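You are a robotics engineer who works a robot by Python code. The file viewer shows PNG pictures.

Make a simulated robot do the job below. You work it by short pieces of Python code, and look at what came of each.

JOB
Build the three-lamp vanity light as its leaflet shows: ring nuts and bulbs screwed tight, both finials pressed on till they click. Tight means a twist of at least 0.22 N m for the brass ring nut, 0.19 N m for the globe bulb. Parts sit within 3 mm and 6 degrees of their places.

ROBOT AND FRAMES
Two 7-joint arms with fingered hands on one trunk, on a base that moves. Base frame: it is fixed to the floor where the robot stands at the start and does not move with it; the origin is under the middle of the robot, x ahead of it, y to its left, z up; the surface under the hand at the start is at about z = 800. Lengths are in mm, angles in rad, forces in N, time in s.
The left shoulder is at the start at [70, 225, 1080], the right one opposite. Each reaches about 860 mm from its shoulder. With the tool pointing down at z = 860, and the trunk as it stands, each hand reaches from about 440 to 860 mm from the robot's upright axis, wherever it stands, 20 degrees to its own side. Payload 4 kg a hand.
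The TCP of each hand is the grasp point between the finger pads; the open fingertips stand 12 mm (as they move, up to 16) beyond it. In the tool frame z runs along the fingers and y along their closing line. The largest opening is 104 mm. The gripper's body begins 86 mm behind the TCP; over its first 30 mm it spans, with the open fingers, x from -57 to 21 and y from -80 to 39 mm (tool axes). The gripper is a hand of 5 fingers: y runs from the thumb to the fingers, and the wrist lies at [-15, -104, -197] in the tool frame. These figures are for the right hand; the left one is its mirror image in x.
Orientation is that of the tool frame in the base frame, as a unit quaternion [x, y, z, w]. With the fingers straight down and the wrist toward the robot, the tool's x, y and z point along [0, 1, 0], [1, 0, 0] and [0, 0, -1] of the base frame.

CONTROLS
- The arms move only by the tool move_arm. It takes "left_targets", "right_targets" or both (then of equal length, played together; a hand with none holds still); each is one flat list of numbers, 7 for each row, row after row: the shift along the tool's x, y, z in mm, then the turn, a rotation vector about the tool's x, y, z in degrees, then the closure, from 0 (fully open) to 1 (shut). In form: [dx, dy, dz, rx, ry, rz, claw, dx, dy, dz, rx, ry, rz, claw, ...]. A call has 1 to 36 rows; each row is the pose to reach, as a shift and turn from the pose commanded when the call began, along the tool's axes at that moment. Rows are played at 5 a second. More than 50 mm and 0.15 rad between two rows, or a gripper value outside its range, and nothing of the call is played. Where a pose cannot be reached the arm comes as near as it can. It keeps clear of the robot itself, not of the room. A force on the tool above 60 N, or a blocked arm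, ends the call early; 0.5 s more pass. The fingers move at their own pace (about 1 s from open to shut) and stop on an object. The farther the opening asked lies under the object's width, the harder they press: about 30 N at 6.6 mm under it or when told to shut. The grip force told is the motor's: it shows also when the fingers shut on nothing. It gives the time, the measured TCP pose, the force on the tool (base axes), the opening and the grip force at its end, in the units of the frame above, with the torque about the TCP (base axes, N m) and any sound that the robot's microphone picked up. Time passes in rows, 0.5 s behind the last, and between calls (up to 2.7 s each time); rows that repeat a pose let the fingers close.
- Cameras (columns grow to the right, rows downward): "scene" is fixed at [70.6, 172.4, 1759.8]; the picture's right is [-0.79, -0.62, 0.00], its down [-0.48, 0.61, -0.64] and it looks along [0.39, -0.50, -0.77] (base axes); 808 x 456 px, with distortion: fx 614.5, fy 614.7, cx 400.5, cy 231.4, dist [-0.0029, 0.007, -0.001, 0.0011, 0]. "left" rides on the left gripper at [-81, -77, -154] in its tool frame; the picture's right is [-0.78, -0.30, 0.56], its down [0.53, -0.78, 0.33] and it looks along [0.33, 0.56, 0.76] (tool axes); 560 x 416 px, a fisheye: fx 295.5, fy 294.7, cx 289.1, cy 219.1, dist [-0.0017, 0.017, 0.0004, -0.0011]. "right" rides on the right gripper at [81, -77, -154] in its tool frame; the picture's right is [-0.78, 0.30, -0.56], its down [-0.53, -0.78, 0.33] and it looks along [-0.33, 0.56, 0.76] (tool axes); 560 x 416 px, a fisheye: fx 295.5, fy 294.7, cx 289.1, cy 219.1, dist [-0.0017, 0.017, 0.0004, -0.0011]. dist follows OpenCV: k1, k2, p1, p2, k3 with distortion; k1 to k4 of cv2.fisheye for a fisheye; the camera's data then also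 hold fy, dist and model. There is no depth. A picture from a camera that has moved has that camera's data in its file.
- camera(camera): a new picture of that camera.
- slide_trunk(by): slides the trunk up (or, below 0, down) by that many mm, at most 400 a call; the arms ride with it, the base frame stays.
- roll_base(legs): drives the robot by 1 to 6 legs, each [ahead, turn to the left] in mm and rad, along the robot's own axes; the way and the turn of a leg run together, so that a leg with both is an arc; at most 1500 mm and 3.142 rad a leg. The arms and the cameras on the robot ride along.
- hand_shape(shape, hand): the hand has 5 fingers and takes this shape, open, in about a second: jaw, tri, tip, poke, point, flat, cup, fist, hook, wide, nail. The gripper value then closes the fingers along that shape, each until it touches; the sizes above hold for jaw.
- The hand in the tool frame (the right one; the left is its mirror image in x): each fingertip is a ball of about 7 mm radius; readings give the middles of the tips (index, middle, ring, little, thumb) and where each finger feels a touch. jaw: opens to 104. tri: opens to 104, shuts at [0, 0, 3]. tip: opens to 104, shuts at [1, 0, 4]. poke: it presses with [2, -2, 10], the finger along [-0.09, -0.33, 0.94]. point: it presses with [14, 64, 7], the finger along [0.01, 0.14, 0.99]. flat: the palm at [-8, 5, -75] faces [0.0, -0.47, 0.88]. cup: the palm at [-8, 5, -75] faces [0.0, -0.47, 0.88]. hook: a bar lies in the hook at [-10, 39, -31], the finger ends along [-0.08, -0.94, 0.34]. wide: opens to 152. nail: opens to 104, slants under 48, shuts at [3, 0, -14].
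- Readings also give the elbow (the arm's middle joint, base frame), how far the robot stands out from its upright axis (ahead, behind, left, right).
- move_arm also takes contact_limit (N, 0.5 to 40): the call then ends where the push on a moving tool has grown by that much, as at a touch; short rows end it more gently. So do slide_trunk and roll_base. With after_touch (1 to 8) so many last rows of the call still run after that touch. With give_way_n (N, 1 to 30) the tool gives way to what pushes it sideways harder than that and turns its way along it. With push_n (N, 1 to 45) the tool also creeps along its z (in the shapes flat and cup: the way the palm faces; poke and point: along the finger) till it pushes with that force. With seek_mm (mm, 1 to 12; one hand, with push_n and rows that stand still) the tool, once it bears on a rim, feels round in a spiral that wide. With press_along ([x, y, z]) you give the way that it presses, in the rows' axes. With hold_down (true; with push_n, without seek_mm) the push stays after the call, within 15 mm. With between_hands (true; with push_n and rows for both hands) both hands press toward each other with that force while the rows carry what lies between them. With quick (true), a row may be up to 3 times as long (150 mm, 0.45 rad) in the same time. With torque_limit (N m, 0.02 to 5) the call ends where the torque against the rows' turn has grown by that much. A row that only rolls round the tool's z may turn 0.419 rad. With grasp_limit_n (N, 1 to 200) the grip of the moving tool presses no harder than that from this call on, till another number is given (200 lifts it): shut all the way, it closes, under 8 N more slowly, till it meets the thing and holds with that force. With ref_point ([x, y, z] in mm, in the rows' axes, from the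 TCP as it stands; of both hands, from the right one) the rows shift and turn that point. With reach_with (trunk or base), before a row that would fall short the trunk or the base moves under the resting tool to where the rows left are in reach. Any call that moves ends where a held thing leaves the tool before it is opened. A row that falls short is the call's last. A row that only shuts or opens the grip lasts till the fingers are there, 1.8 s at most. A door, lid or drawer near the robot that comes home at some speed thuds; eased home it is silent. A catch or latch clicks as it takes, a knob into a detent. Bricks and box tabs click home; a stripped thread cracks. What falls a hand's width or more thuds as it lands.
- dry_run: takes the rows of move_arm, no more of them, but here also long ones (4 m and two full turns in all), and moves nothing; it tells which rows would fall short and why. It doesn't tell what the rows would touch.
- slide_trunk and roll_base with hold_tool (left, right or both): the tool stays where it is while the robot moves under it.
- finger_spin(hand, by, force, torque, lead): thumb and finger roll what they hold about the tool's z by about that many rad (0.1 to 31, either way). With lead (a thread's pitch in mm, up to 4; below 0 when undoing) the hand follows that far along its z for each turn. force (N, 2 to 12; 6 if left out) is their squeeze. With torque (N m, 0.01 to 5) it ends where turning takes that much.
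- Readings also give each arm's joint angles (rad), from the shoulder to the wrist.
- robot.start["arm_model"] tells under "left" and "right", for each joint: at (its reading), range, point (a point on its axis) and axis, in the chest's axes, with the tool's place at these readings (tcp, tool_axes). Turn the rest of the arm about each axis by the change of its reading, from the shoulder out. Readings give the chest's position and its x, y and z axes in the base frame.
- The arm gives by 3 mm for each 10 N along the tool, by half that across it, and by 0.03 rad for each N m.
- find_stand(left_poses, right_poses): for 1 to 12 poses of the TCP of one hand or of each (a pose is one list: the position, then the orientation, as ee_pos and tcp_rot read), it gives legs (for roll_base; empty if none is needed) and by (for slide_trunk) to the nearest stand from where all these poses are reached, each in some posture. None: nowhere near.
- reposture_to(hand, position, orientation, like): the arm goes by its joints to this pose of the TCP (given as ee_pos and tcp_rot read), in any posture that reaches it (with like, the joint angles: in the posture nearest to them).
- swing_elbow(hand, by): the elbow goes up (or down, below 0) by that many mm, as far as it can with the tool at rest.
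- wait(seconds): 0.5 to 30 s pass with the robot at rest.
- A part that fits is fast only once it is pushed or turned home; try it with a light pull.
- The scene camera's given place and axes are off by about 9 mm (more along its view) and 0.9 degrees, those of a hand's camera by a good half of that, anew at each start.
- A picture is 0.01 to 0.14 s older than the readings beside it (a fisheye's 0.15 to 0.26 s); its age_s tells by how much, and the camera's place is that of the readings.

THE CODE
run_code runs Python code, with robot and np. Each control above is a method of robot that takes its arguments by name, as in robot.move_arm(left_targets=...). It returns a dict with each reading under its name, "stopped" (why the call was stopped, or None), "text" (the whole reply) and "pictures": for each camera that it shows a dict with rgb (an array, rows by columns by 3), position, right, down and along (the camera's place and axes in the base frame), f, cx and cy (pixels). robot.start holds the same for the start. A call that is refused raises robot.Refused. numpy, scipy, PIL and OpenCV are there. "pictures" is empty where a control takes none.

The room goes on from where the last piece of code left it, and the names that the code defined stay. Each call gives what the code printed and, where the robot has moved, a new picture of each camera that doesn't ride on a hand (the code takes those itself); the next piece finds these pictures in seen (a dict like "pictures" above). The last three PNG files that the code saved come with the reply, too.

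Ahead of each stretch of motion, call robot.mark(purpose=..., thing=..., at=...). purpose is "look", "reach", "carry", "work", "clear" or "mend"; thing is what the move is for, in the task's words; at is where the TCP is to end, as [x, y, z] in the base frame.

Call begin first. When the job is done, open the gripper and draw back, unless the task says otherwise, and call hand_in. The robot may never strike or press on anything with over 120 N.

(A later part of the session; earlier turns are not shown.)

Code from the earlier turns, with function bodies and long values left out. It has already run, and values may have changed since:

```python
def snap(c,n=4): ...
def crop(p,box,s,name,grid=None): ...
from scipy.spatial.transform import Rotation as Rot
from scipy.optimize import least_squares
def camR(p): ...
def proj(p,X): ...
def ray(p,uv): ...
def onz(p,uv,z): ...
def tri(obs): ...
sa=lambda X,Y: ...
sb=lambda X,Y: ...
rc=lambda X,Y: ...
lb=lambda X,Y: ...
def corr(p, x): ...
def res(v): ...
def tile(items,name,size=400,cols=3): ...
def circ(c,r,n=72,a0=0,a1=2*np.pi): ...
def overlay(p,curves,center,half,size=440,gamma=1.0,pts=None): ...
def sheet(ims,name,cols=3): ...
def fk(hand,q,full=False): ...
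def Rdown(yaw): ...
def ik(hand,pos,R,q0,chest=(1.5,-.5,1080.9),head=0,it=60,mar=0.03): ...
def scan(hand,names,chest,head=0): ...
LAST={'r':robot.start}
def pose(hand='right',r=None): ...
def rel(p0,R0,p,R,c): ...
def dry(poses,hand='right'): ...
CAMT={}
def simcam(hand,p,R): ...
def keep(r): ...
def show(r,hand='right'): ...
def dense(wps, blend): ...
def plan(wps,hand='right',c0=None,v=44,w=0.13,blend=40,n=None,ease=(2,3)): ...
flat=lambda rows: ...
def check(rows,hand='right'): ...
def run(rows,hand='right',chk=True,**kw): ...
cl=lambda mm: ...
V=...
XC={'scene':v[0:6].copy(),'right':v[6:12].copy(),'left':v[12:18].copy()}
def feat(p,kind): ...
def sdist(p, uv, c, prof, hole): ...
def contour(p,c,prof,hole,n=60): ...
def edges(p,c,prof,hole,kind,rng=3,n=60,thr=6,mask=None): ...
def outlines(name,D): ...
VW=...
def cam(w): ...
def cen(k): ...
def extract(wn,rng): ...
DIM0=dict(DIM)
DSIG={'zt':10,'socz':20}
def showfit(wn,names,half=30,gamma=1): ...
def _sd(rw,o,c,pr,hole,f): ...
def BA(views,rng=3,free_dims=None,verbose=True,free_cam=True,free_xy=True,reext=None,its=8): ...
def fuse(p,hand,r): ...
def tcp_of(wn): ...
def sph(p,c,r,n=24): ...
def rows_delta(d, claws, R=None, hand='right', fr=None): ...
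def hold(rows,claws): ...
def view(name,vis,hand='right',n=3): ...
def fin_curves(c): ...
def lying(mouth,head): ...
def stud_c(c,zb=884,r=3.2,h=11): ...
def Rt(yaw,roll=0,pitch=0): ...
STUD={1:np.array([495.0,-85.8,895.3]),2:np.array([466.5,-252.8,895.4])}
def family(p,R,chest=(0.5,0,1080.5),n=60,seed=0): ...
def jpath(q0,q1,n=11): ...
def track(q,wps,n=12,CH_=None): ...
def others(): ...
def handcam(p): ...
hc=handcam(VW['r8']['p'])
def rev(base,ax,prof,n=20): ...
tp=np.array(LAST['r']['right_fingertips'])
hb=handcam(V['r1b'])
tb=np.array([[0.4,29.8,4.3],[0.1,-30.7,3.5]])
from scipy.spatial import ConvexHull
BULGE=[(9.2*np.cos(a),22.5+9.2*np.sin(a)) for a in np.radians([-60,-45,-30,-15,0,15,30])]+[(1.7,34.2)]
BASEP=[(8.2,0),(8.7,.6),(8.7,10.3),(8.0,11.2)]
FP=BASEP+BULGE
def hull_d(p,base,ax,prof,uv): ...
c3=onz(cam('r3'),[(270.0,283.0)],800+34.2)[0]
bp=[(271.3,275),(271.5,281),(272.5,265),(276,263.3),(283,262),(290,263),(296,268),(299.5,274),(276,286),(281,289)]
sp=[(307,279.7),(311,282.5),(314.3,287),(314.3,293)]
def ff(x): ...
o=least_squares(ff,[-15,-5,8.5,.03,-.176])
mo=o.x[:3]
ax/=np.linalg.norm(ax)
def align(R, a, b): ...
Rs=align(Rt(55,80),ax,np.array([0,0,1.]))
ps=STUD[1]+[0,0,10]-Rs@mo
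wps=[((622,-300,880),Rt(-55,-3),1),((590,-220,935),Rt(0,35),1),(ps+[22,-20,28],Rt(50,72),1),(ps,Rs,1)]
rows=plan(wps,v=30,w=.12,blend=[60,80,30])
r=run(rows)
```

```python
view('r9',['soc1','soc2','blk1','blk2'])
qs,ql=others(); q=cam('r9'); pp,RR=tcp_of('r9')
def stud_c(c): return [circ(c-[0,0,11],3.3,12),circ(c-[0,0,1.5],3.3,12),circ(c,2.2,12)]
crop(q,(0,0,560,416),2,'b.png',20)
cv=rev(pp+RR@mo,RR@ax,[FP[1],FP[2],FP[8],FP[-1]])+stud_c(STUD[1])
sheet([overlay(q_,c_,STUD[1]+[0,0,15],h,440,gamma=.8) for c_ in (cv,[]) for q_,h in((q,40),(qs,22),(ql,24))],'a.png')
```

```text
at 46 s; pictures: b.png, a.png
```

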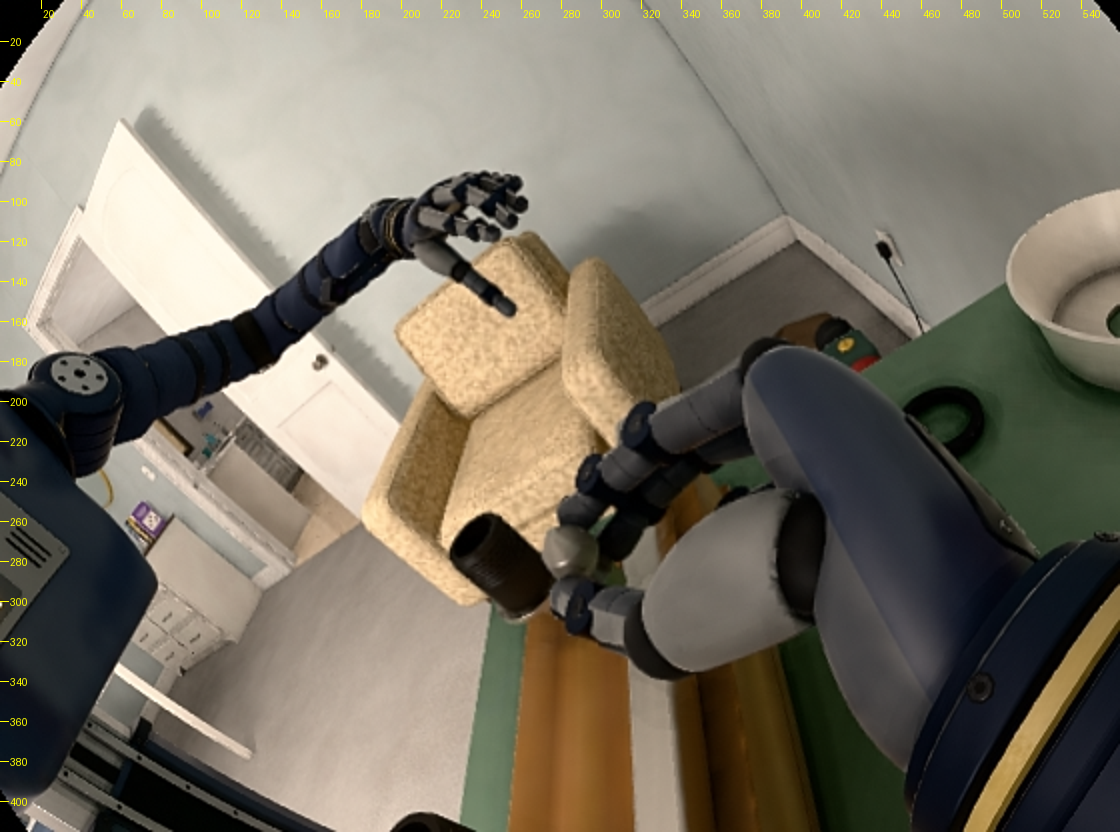

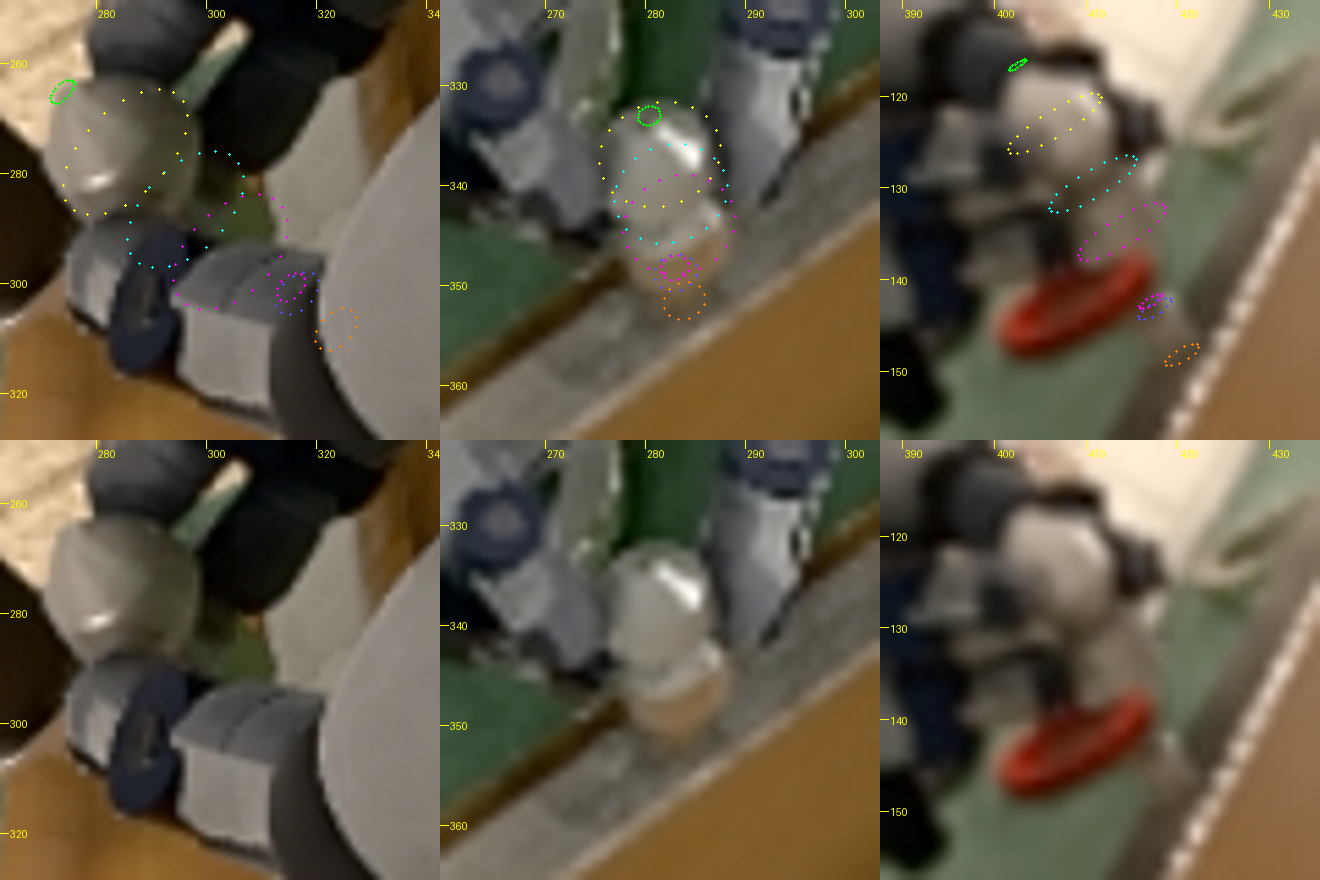

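```python
qs['rgb']=snap('scene',10)['rgb']; ql['rgb']=snap('left',10)['rgb']
def zoom(p,box,s,gamma=1,grid=5):
    rgb=p['rgb'].astype(float); sub=rgb[box[1]:box[3],box[0]:box[2]]; lo,hi=np.percentile(sub,1),np.percentile(sub,99)
    rgb=(255*np.clip((rgb-lo)/(hi-lo),0,1)**gamma).astype(np.uint8)
    return crop(rgb,box,s,'tmp.jpg',grid)
zoom(qs,(266,325,300,359),24).save('a.png'); zoom(ql,(394,112,432,154),22).save('b.png'); zoom(q,(264,254,320,300),16).save('c.png')
```

```text
at 46 s; pictures: a.png, b.png, c.png
```

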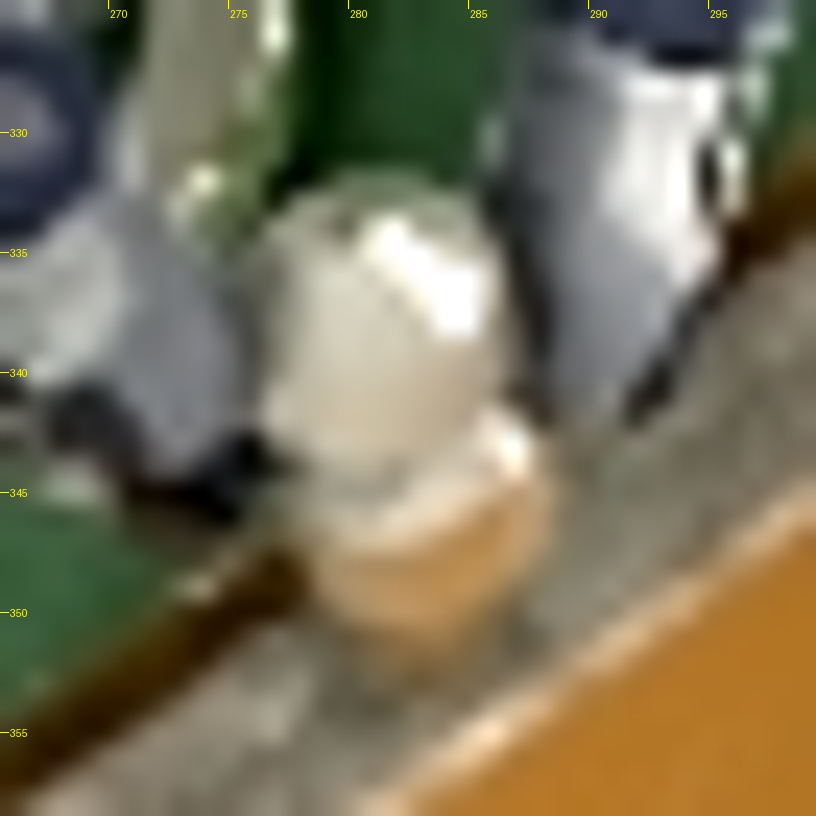

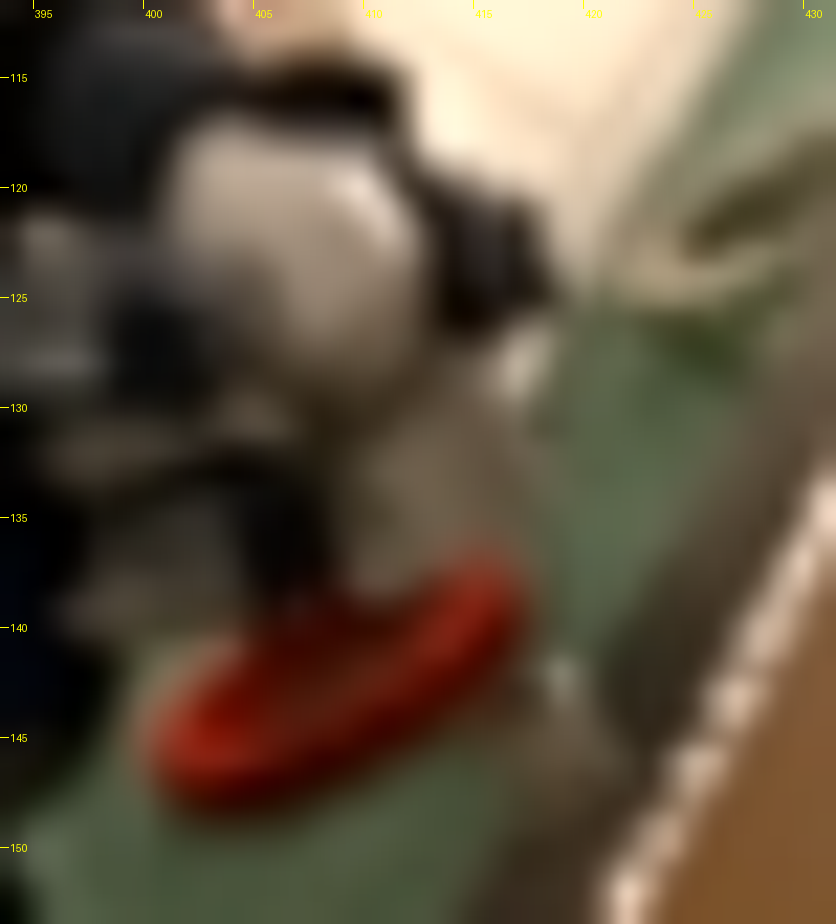

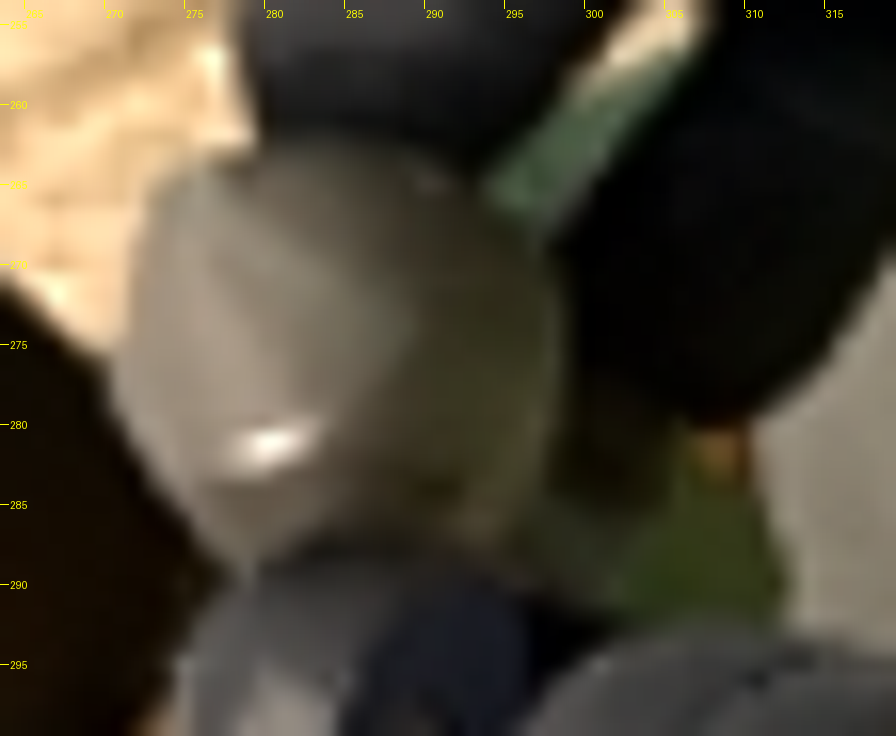

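```python
ob=[(qs,BULGE,[(281.5,331.7),(285.5,333.5),(287,338.5),(276,336),(275.8,340)],.5),(qs,BASEP,[(288.7,346),(287.3,349.5),(283,351.6),(279,350),(277.5,347)],.5),
(ql,BULGE,[(402,118),(404,116.8),(409,117.7),(412.3,121),(413,125),(401,122)],.5),(ql,BASEP,[(417.6,130),(418.6,134),(411,139),(415,136.9)],.7)]
obh=[(q,BULGE,[(270.5,277),(271.6,270),(273,264.5),(276,262.7),(283,262),(296,267.5),(299,273),(298.7,281),(273,283.5),(277,288.5)],.5),(q,BASEP,[(312.8,289.5),(311.7,285)],.7)]
def ff(x):
    ax=np.array([x[3],x[4],1]); ax/=np.linalg.norm(ax); r=[]
    for p_,pr,uv,sg in ob: r+=list(hull_d(p_,x[:3],ax,pr,uv)/sg)
    for p_,pr,uv,sg in obh: r+=list(hull_d(p_,x[:3]+x[5:8],ax,pr,uv)/sg)
    r+=list((proj(qs,x[:3]+34.2*ax)[0]-(279.8,333.8))/.4)+list(x[5:8]/1.5)
    return r
o=least_squares(ff,np.r_[pp+RR@mo,0,0,0,0,0]); print(o.x,np.round(o.fun,1)); print(np.sqrt(np.diag(np.linalg.inv(o.jac.T@o.jac))))
mw=o.x[:3]; aw=np.array([o.x[3],o.x[4],1]); aw/=np.linalg.norm(aw); print(mw-STUD[1],np.degrees(aw[:2]))
print(proj(qs,STUD[1]),proj(ql,STUD[1]))
cv=rev(mw,aw,[FP[1],FP[2],FP[8],FP[-1]])+stud_c(STUD[1])
sheet([overlay(q_,cv,STUD[1]+[0,0,15],h,440,gamma=.8) for q_,h in((q,40),(qs,18),(ql,22))],'a.png')
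```

```text
[491.86 -84.56 909.23   0.07  -0.07   0.78  -1.64   0.89] [ 0.8  0.4 -0.5 -0.7 -0.9 -0.1  0.8  1.3  0.2 -0.1 -0.4 -0.3  0.5 -0.1  0.2  0.7 -0.6 -0.4  0.6 -0.2  0.4  0.3  0.4  0.7  0.5 -0.2  0.9  1.3  0.
  1.7 -0.2  0.7  0.9 -0.3  0.5 -1.1  0.6]
[0.44 0.52 0.43 0.02 0.02 0.51 1.01 0.81]
[-3.62  0.93 11.5 ] [ 4.   -4.05]
[[282.98 348.31]] [[417.03 142.42]]
at 46 s; pictures: a.png
```

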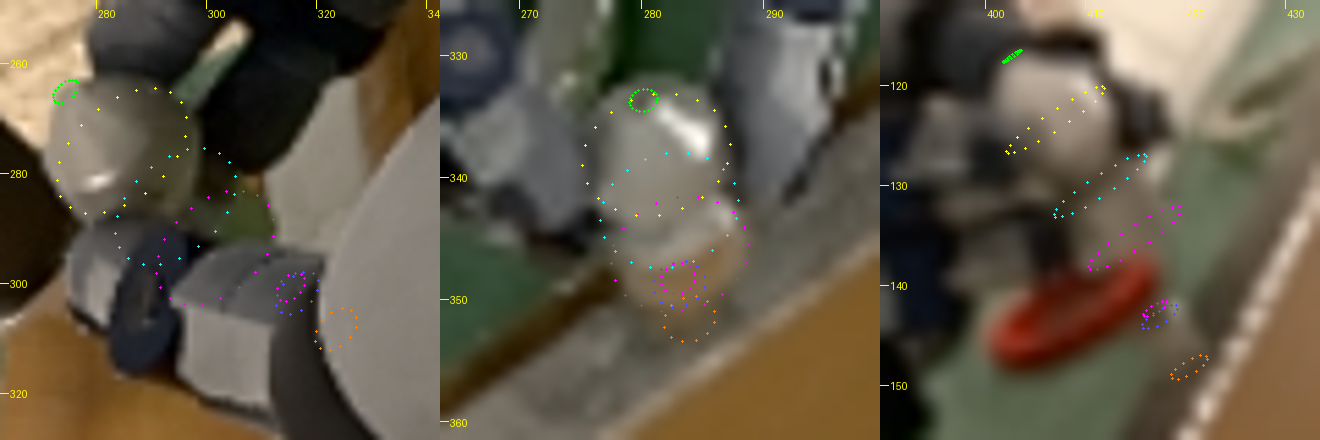

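```python
def rows_about(pt,d,Rw,n,c):
    # turn by Rw (base axes) about the point pt and shift it by d, from the commanded pose
    p0,R0_=pose(); rv=Rot.from_matrix(Rw).as_rotvec(); out=[]
    for u in (np.arange(n)+1)/n:
        f_=u*u*(3-2*u); Ru=Rot.from_rotvec(rv*f_).as_matrix()
        out.append(rel(p0,R0_,pt+np.array(d)*f_+Ru@(p0-pt),Ru@R0_,c))
    return out
Rw=align(np.eye(3),aw,np.array([0,0,1.])); Rw=Rot.from_rotvec(.85*Rot.from_matrix(Rw).as_rotvec()).as_matrix()
robot.mark(purpose='carry',thing='finial',at=[502,-86,917])
pt=pose()[0]+(mw+o.x[5:8]-pp)
r=run(rows_about(pt,[2.9,-0.9,-9],Rw,4,1))
```

```text
t 47.4 stopped: None | pos [502.9 -85.6 916.4] yaw 55.9 z [-0.77  0.56 -0.31] | F [0.3, -0.3, 0.6] T [0.02, -0.02, -0.03] | open 9.8 grip 4.5
    right_fingertips: [[9.2, 9.3, 3.4], [-7.3, 7.4, 3.2], [-25.2, -5.5, -62.5], [-37.2, -6.7, -68.8], [-0.1, -17.3, 2.6]]
    right_touch: [[8.3, 4.7, 4.4], [-6.4, 2.9, 5.4], -, -, [1.4, -13.0, 4.8]]
    right joints allow a turn about the tool's z of: [2.269, -0.698]
at 47 s; pictures: scene
```

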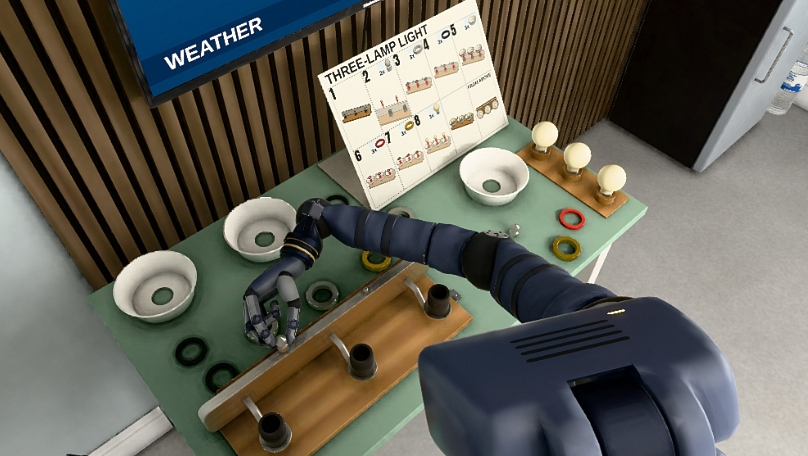

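```python
view('r9',['soc1'])
qs['rgb']=snap('scene',8)['rgb']; ql['rgb']=snap('left',8)['rgb']; q=cam('r9')
mw2=mw+[2.9,-.9,-9]; aw2=Rw@aw
cv=rev(mw2,aw2,[FP[1],FP[2],FP[8],FP[-1]])+stud_c(STUD[1])
sheet([overlay(q_,c_,STUD[1]+[0,0,10],h,440,gamma=.8) for c_ in (cv,[]) for q_,h in((q,32),(qs,16),(ql,20))],'a.png')
```

```text
at 47 s; pictures: a.png
```

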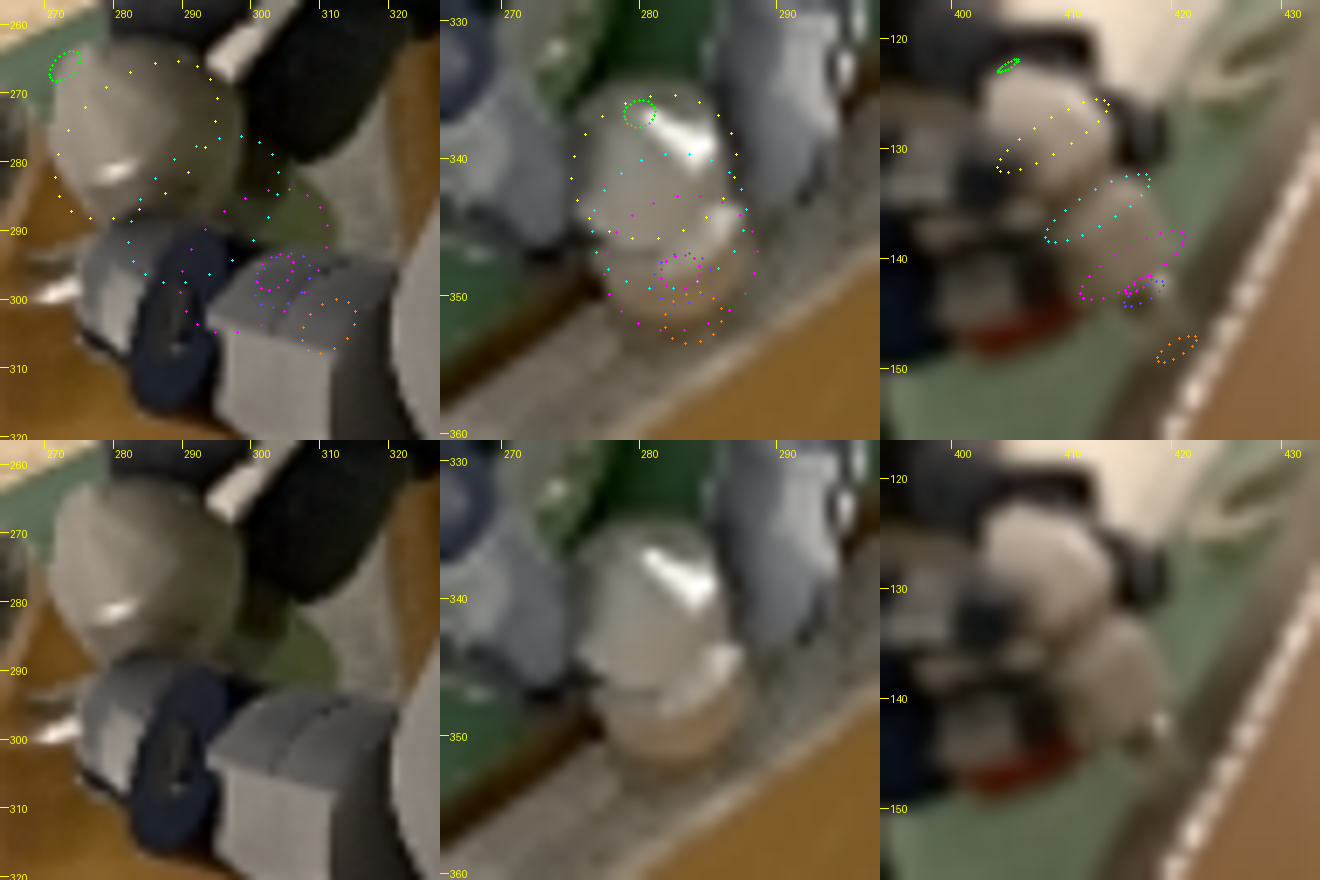

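```python
ims=[zoom(cam('l2'),(404,128,430,154),25,grid=2),zoom(ql,(404,128,430,154),25,grid=2),zoom(cam('s1'),(270,334,296,360),25,grid=2),zoom(qs,(270,334,296,360),25,grid=2)]
sheet(ims,'a.png',2)
print(proj(ql,[STUD[1],STUD[1]-[0,0,11],STUD[1]+[1,0,0],STUD[1]+[0,1,0]]),proj(qs,[STUD[1],STUD[1]-[0,0,11],STUD[1]+[1,0,0],STUD[1]+[0,1,0]]))
```

```text
[[417.03 142.42]
 [420.46 148.23]
 [416.49 142.66]
 [416.94 142.69]] [[282.98 348.31]
 [283.92 351.63]
 [282.53 347.95]
 [282.53 348.75]]
at 47 s; pictures: a.png
```

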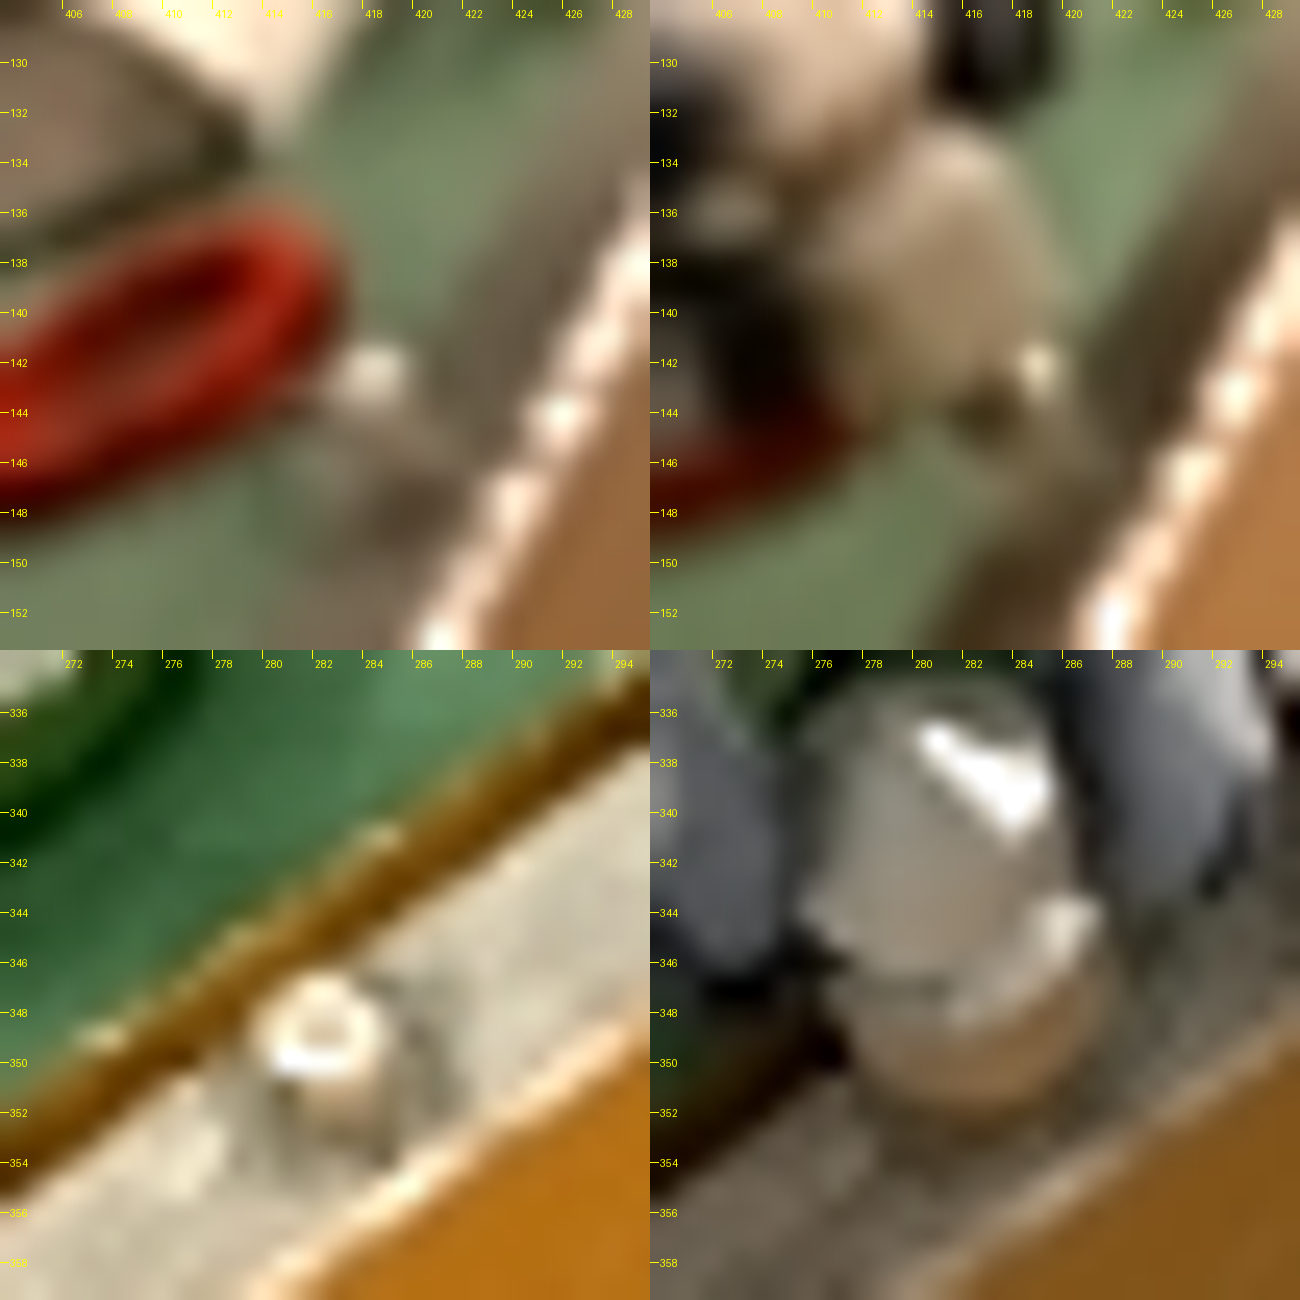

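```python
robot.mark(purpose='carry',thing='finial',at=[502,-84.6,906])
Rn=pose()[1]
rows=[list(Rn.T@np.array([-1.0,1.0,-z]))+[0,0,0,1] for z in (0.5,1.5,2.5,3.5,4.5,5.5,6.5,7.5,8.5,9.5,10.5)]
r=run(rows,contact_limit=2); 
view('r9',['soc1']); q=cam('r9')
qs['rgb']=snap('scene',6)['rgb']; ql['rgb']=snap('left',6)['rgb']
sheet([overlay(q_,stud_c(STUD[1]),STUD[1]+[0,0,6],h,440,gamma=.8) for q_,h in((q,32),(qs,16),(ql,20))],'a.png')
```

```text
t 49.9 stopped: None | pos [502.6 -84.4 906.9] yaw 55.9 z [-0.77  0.56 -0.31] | F [-0.7, 0.5, -0.1] T [0.01, 0.01, 0.01] | open 12.2 grip 4.3
    right_fingertips: [[9.2, 9.3, 3.4], [-8.2, 8.3, 3.1], [-25.0, -4.8, -64.1], [-37.2, -6.7, -68.8], [0.3, -17.4, 1.8]]
    right_touch: [[8.6, 5.2, 3.2], [-6.8, 2.7, 5.4], -, -, [0.0, -12.7, 2.4]]
    right joints allow a turn about the tool's z of: [2.269, -0.698]
at 50 s; pictures: scene, a.png
```

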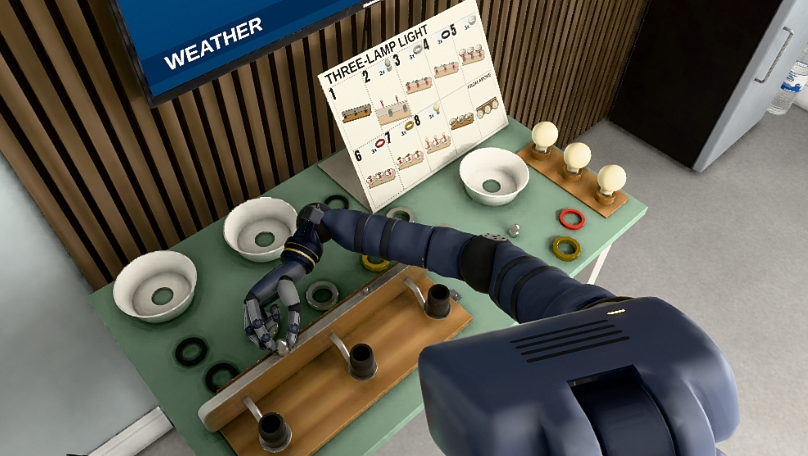

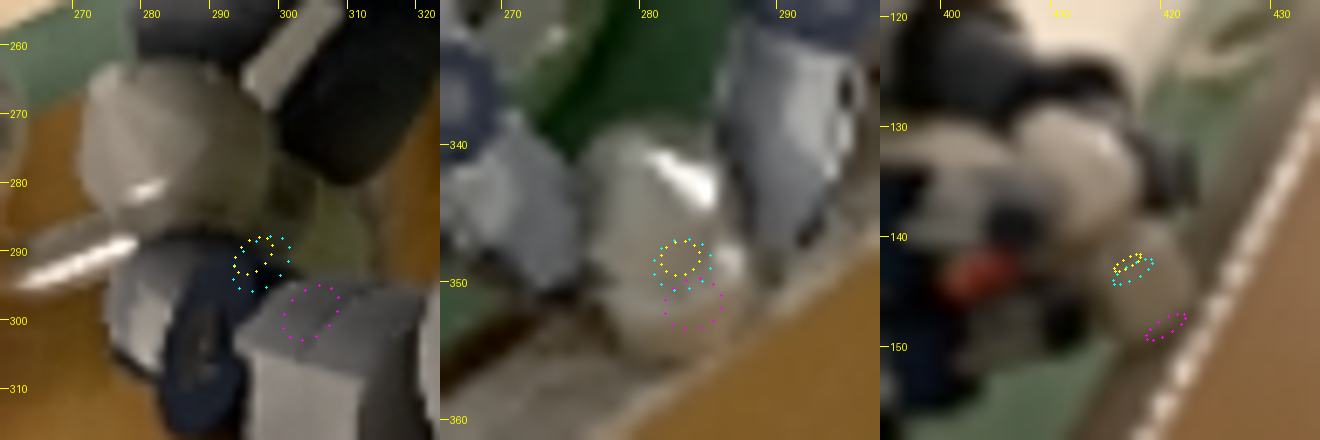

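```python
robot.mark(purpose='work',thing='finial',at=[502,-84.5,901])
rows=[list(Rn.T@np.array([0,0,-z]))+[0,0,0,1] for z in (0.5,1.5,2.5,3.5,4.5,5.5,6.5,7.5,8.5)]
r=run(rows,contact_limit=18,grasp_limit_n=12); 
view('r9',['soc1']); q=cam('r9')
qs['rgb']=snap('scene',6)['rgb']; ql['rgb']=snap('left',6)['rgb']
sheet([overlay(q_,stud_c(STUD[1]),STUD[1]+[0,0,6],h,440,gamma=.8) for q_,h in((q,32),(qs,16),(ql,20))],'a.png')
```

```text
t 51.8 stopped: None | pos [502.4 -85.3 905.1] yaw 55.8 z [-0.77  0.56 -0.3 ] | F [1.7, -2.7, 9.4] T [0.02, 0.02, 0.04] | open 7.4 grip 12.1
    right_fingertips: [[9.2, 9.3, 3.4], [-7.6, 7.1, 3.6], [-24.2, -3.3, -64.7], [-37.2, -6.2, -70.0], [1.9, -15.7, 3.0]]
    right_touch: [[8.1, 5.1, 3.5], [-7.2, 2.9, 4.6], -, -, [1.6, -11.9, 4.4]]
    right joints allow a turn about the tool's z of: [2.443, -0.698]
    heard: snap
at 52 s; pictures: scene, a.png
```

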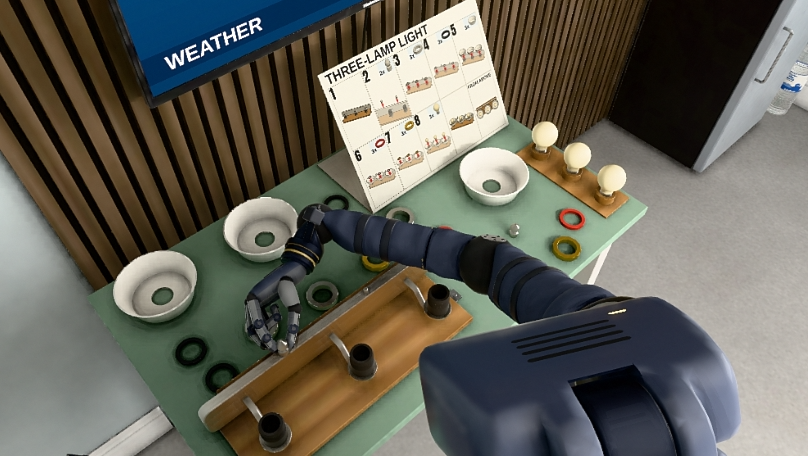

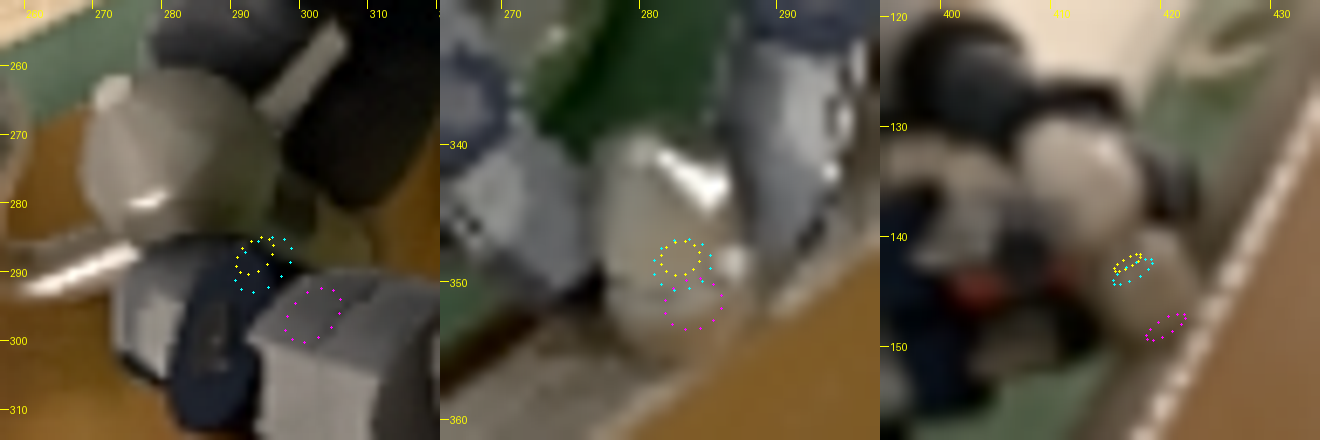

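```python
robot.mark(purpose='work',thing='finial',at=[502.4,-85,907])
rows=[list(Rn.T@np.array([0,0,z]))+[0,0,0,1] for z in (3,6,8.5,10,10,10)]
r=run(rows); print(r.get('right_mean force'))
ql['rgb']=snap('left',6)['rgb'];qs['rgb']=snap('scene',6)['rgb']
sheet([overlay(q_,stud_c(STUD[1]),STUD[1]+[0,0,6],h,440,gamma=.8) for q_,h in((qs,16),(ql,20))],'a.png')
```

```text
t 53.1 stopped: None | pos [501.  -86.  906.7] yaw 55.8 z [-0.77  0.56 -0.31] | F [3.3, -1.0, -4.4] T [-0.05, 0.02, -0.01] | open 7.3 grip 11.7
    right_fingertips: [[7.8, 9.0, 4.6], [-7.9, 7.5, 3.9], [-24.2, -3.3, -64.7], [-37.2, -6.2, -70.0], [0.5, -15.8, 2.6]]
    right_touch: [[7.7, 4.9, 4.2], [-6.7, 2.5, 4.9], -, -, [0.5, -11.5, 3.7]]
    right joints allow a turn about the tool's z of: [2.443, -0.698]
[3.29, -0.94, -4.45]
at 53 s; pictures: scene, a.png
```

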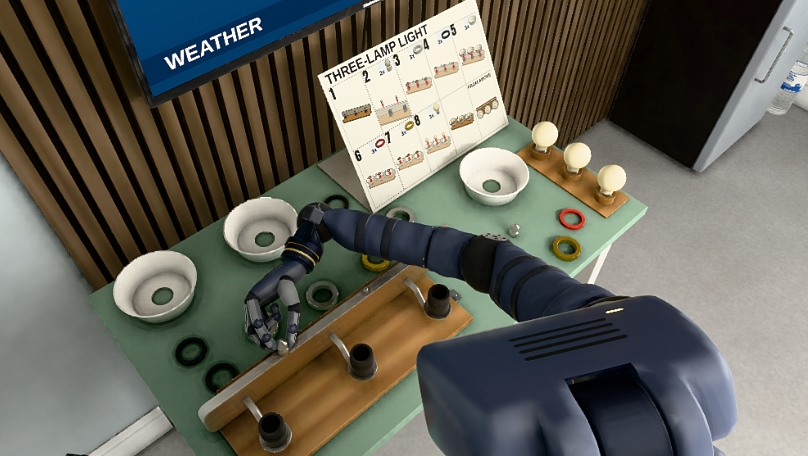

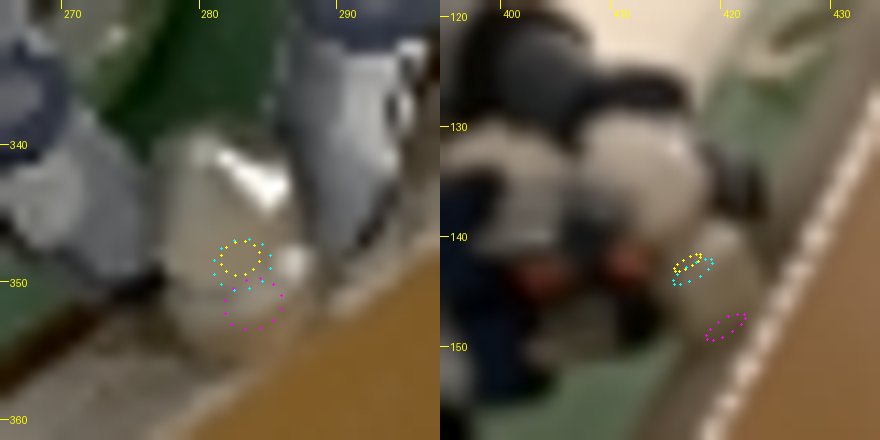

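```python
F2=onz(cam('S0'),[(515,224)],800+34.2)[0]; print(F2)
p0,R0_=pose()
robot.mark(purpose='clear',thing='finial',at=list(map(float,p0-40*R0_[:,2]+[0,0,20])))
wps=[(p0-38*R0_[:,2]+[0,0,18],R0_,cl(50)),((520,-220,985),Rt(35,45),cl(55)),((400,-520,950),Rt(10,5),cl(60)),((F2[0]-1.5,F2[1],862),5,cl(60))]
CH=np.array(LAST['r']['chest position']); track(LAST['r']['right_joint angles'],[(p,R) for p,R,_ in wps]);
rows=plan(wps,c0=cl(50),blend=[25,90,70]); rows=np.vstack([list(R0_.T@np.array([0,0,-2.]))+[0,0,0,cl(50)],rows]); print(len(rows),check(rows))
r=run(rows[:4]); 
```

```text
[ 365.45 -586.64  834.2 ]
True [ 530. -107.  936.] [ 0.96  0.47 -0.88  0.88  2.3  -1.61 -0.35] elbow [ 325. -362. 1009.] wrist [ 629. -305.  974.]
True [ 520 -220  985] [ 0.93  1.02 -0.82  1.54  2.07 -1.21 -0.05] elbow [ 228. -498. 1070.] wrist [ 521. -403. 1114.]
True [ 400 -520  950] [ 0.69  1.94 -1.04  1.86  2.11 -0.6  -0.41] elbow [  14. -540. 1255.] wrist [ 303. -570. 1145.]
True [ 364. -587.  862.] [ 0.75  1.9  -1.38  1.74  2.21 -0.36 -0.66] elbow [  14. -545. 1236.] wrist [ 261. -611. 1059.]
19 (True, 'every row is in reach')
t 54.4 stopped: None | pos [ 527.5 -138.2  952.7] yaw 49.9 z [-0.68  0.59 -0.44] | F [0.0, -0.1, -0.2] T [0.03, 0.0, 0.01] | open 48.1 grip 0.0
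    right_fingertips: [[9.0, 31.8, 3.3], [-8.5, 32.6, 4.3], [-24.5, -8.3, -58.3], [-37.4, -8.2, -64.7], [-0.2, -34.2, 3.4]]
    right joints allow a turn about the tool's z of: [2.269, -0.873]
at 54 s; pictures: scene
```

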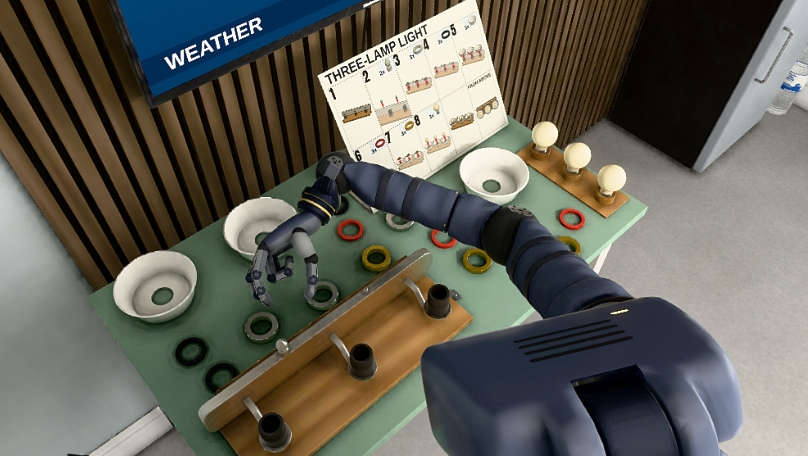

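```python
robot.mark(purpose='reach',thing='finial',at=[364,-586.6,862])
rows=plan(wps[1:],blend=[90,70],ease=(1.5,3))
r=run(rows); print(r['right_joint angles'],r['right_elbow'])
```

```text
t 57.9 stopped: None | pos [ 363.5 -587.6  859.1] yaw 5.1 z [ 0.    0.01 -1.  ] | F [-0.6, 0.0, 0.7] T [0.02, 0.01, 0.03] | open 59.6 grip 0.1
    right_fingertips: [[9.1, 37.0, 4.2], [-10.0, 36.6, 4.4], [-25.7, -6.4, -54.9], [-36.1, -7.7, -61.6], [0.1, -37.4, 3.5]]
    right joints allow a turn about the tool's z of: [0.0, -2.793]
[0.777, 1.885, -1.4, 1.723, 2.236, -0.37, -0.695] [14.4, -546.3, 1229.6]
at 58 s; pictures: scene
```

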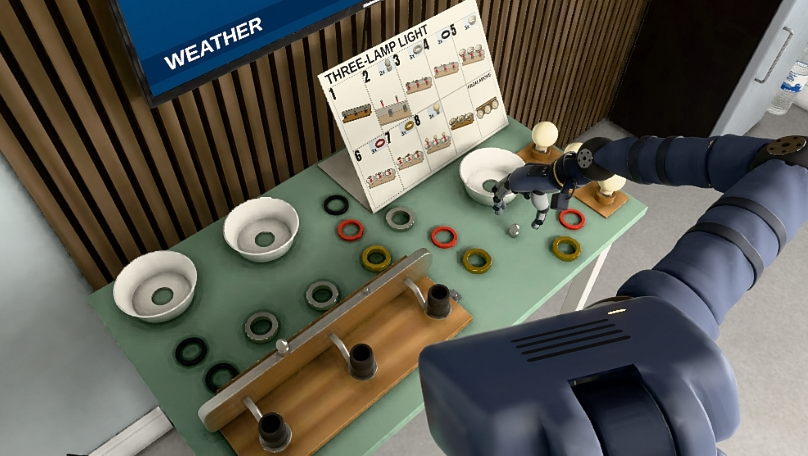

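```python
def local(name,vis,rng=3,**kw):
    view(name,vis); BA([name],rng,free_dims=[],verbose=False,free_cam=False,free_xy=False); BA([name],2,free_dims=[],verbose=False,free_cam=False,free_xy=False)
    print(name,np.degrees(VW[name]['x'][:3]),VW[name]['x'][3:],[(k,len(e)) for k,j,e in VW[name]['obs']]); return cam(name)
if 'r9' in VW: del VW['r9']
q=local('r10',['st3','red2','br2','br3','red1'])
pp,RR=tcp_of('r10'); print(pp)
c=np.r_[F2[:2],800]
crop(q,(0,0,560,416),2,'b.png',20)
sheet([overlay(q,rev(c,[0,0,1],FP),c+[0,0,16],22,660,gamma=.7),overlay(q,[],c+[0,0,16],22,660,gamma=.7)],'a.png',2)
```

```text
r10 [0.09 0.05 0.08] [ 0.6  -0.2  -0.87] [('st3', 30), ('st3', 34), ('red2', 40), ('red2', 40), ('br2', 39), ('br2', 40), ('br3', 14), ('br3', 13), ('red1', 40), ('red1', 40)]
[ 363.53 -587.23  860.19]
at 58 s; pictures: b.png, a.png
```

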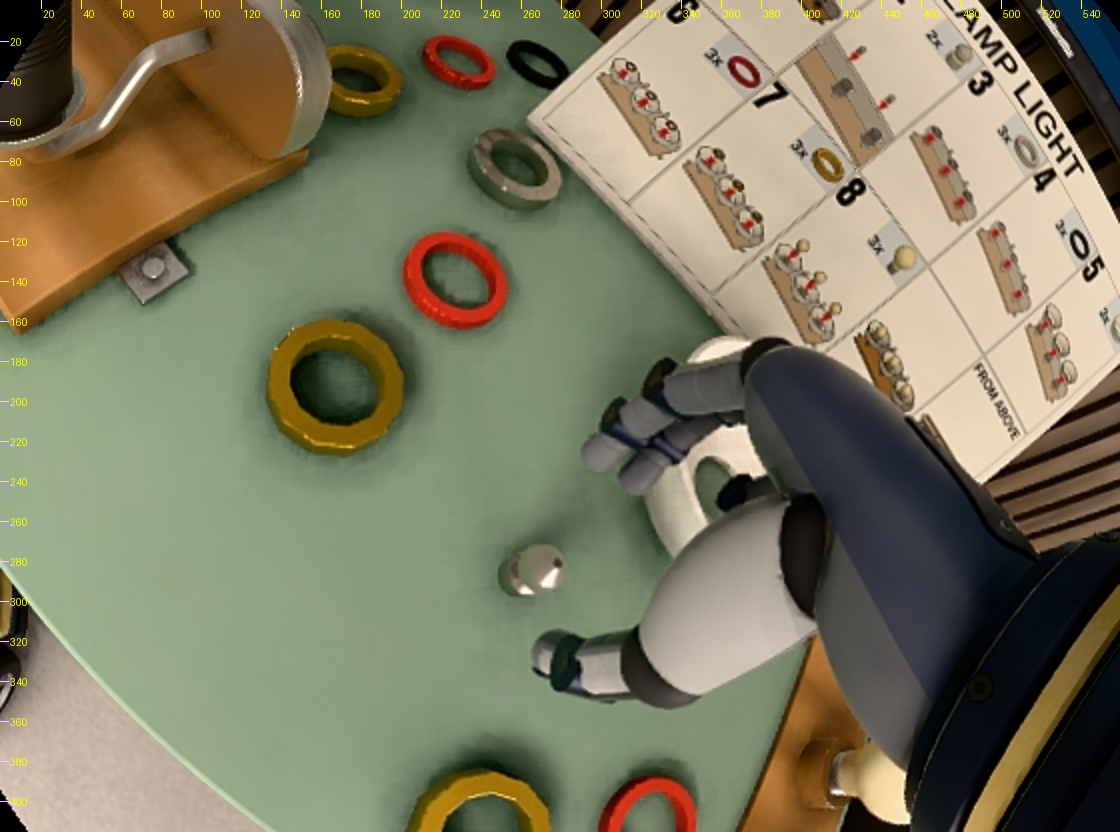

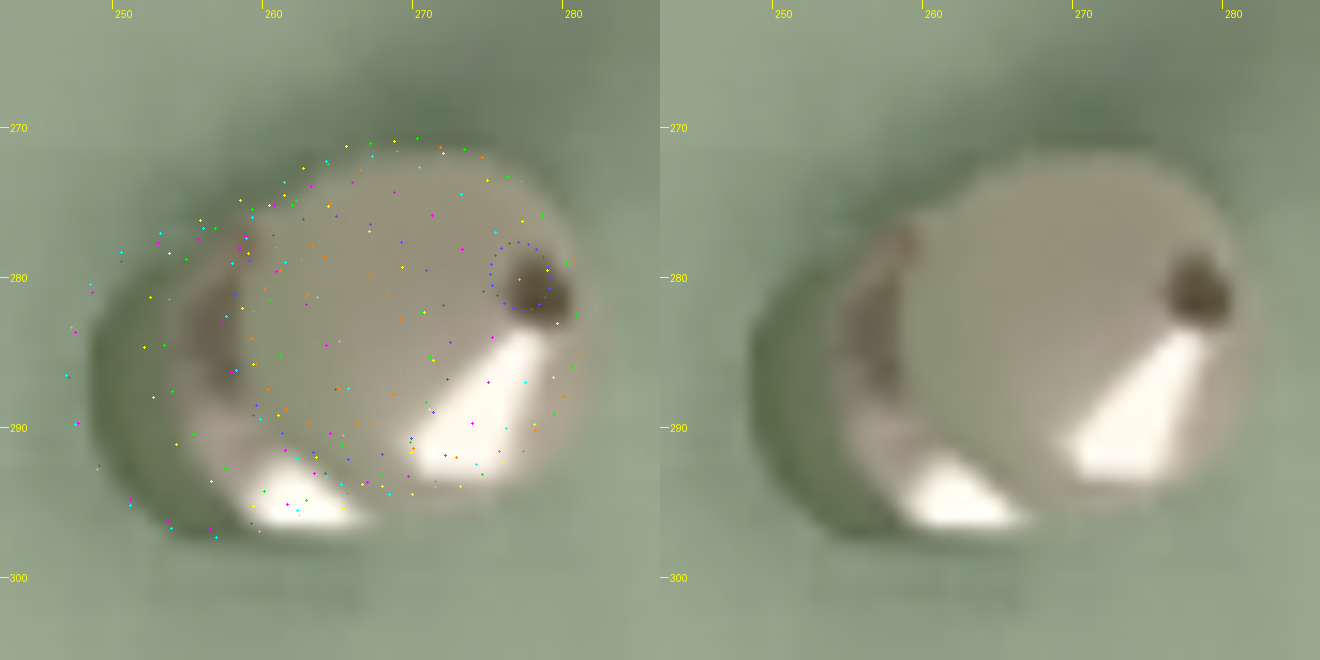

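```python
F2=onz(q,[(278.3,281)],834.2)[0]; tgt=np.r_[F2[:2],815]-RR@np.array([0.2,-1.5,0]); print(tgt,tgt-pp)
robot.mark(purpose='reach',thing='finial',at=list(map(float,tgt)))
rows=hold(rows_delta(tgt-pp,[cl(60),cl(55),cl(50),cl(50)]),[cl(50),1,1,1])
r=run(rows,grasp_limit_n=5)
view('t',[]); hc=handcam(VW['t']['p']); del VW['t']
sheet([overlay(hc,rev([0.2,-1.5,15],[0,0,-1],FP),[0,0,0],30,600,gamma=.7)],'a.png')
```

```text
[ 366.75 -587.85  815.  ] [  3.22  -0.63 -45.19]
t 61.4 stopped: None | pos [ 367.3 -588.3  815.2] yaw 5.1 z [ 0.    0.01 -1.  ] | F [0.1, 0.3, -0.6] T [0.02, 0.04, -0.02] | open 5.5 grip 3.2
    right_fingertips: [[9.0, 7.6, 3.9], [-8.9, 11.5, 3.3], [-24.4, -6.4, -59.6], [-35.7, -8.1, -65.7], [-0.7, -14.6, 3.8]]
    right_touch: [[4.7, 4.7, 3.5], [-6.3, 7.6, 3.7], -, -, [-1.6, -9.3, 2.2]]
    right joints allow a turn about the tool's z of: [0.0, -2.618]
at 61 s; pictures: scene, a.png
```

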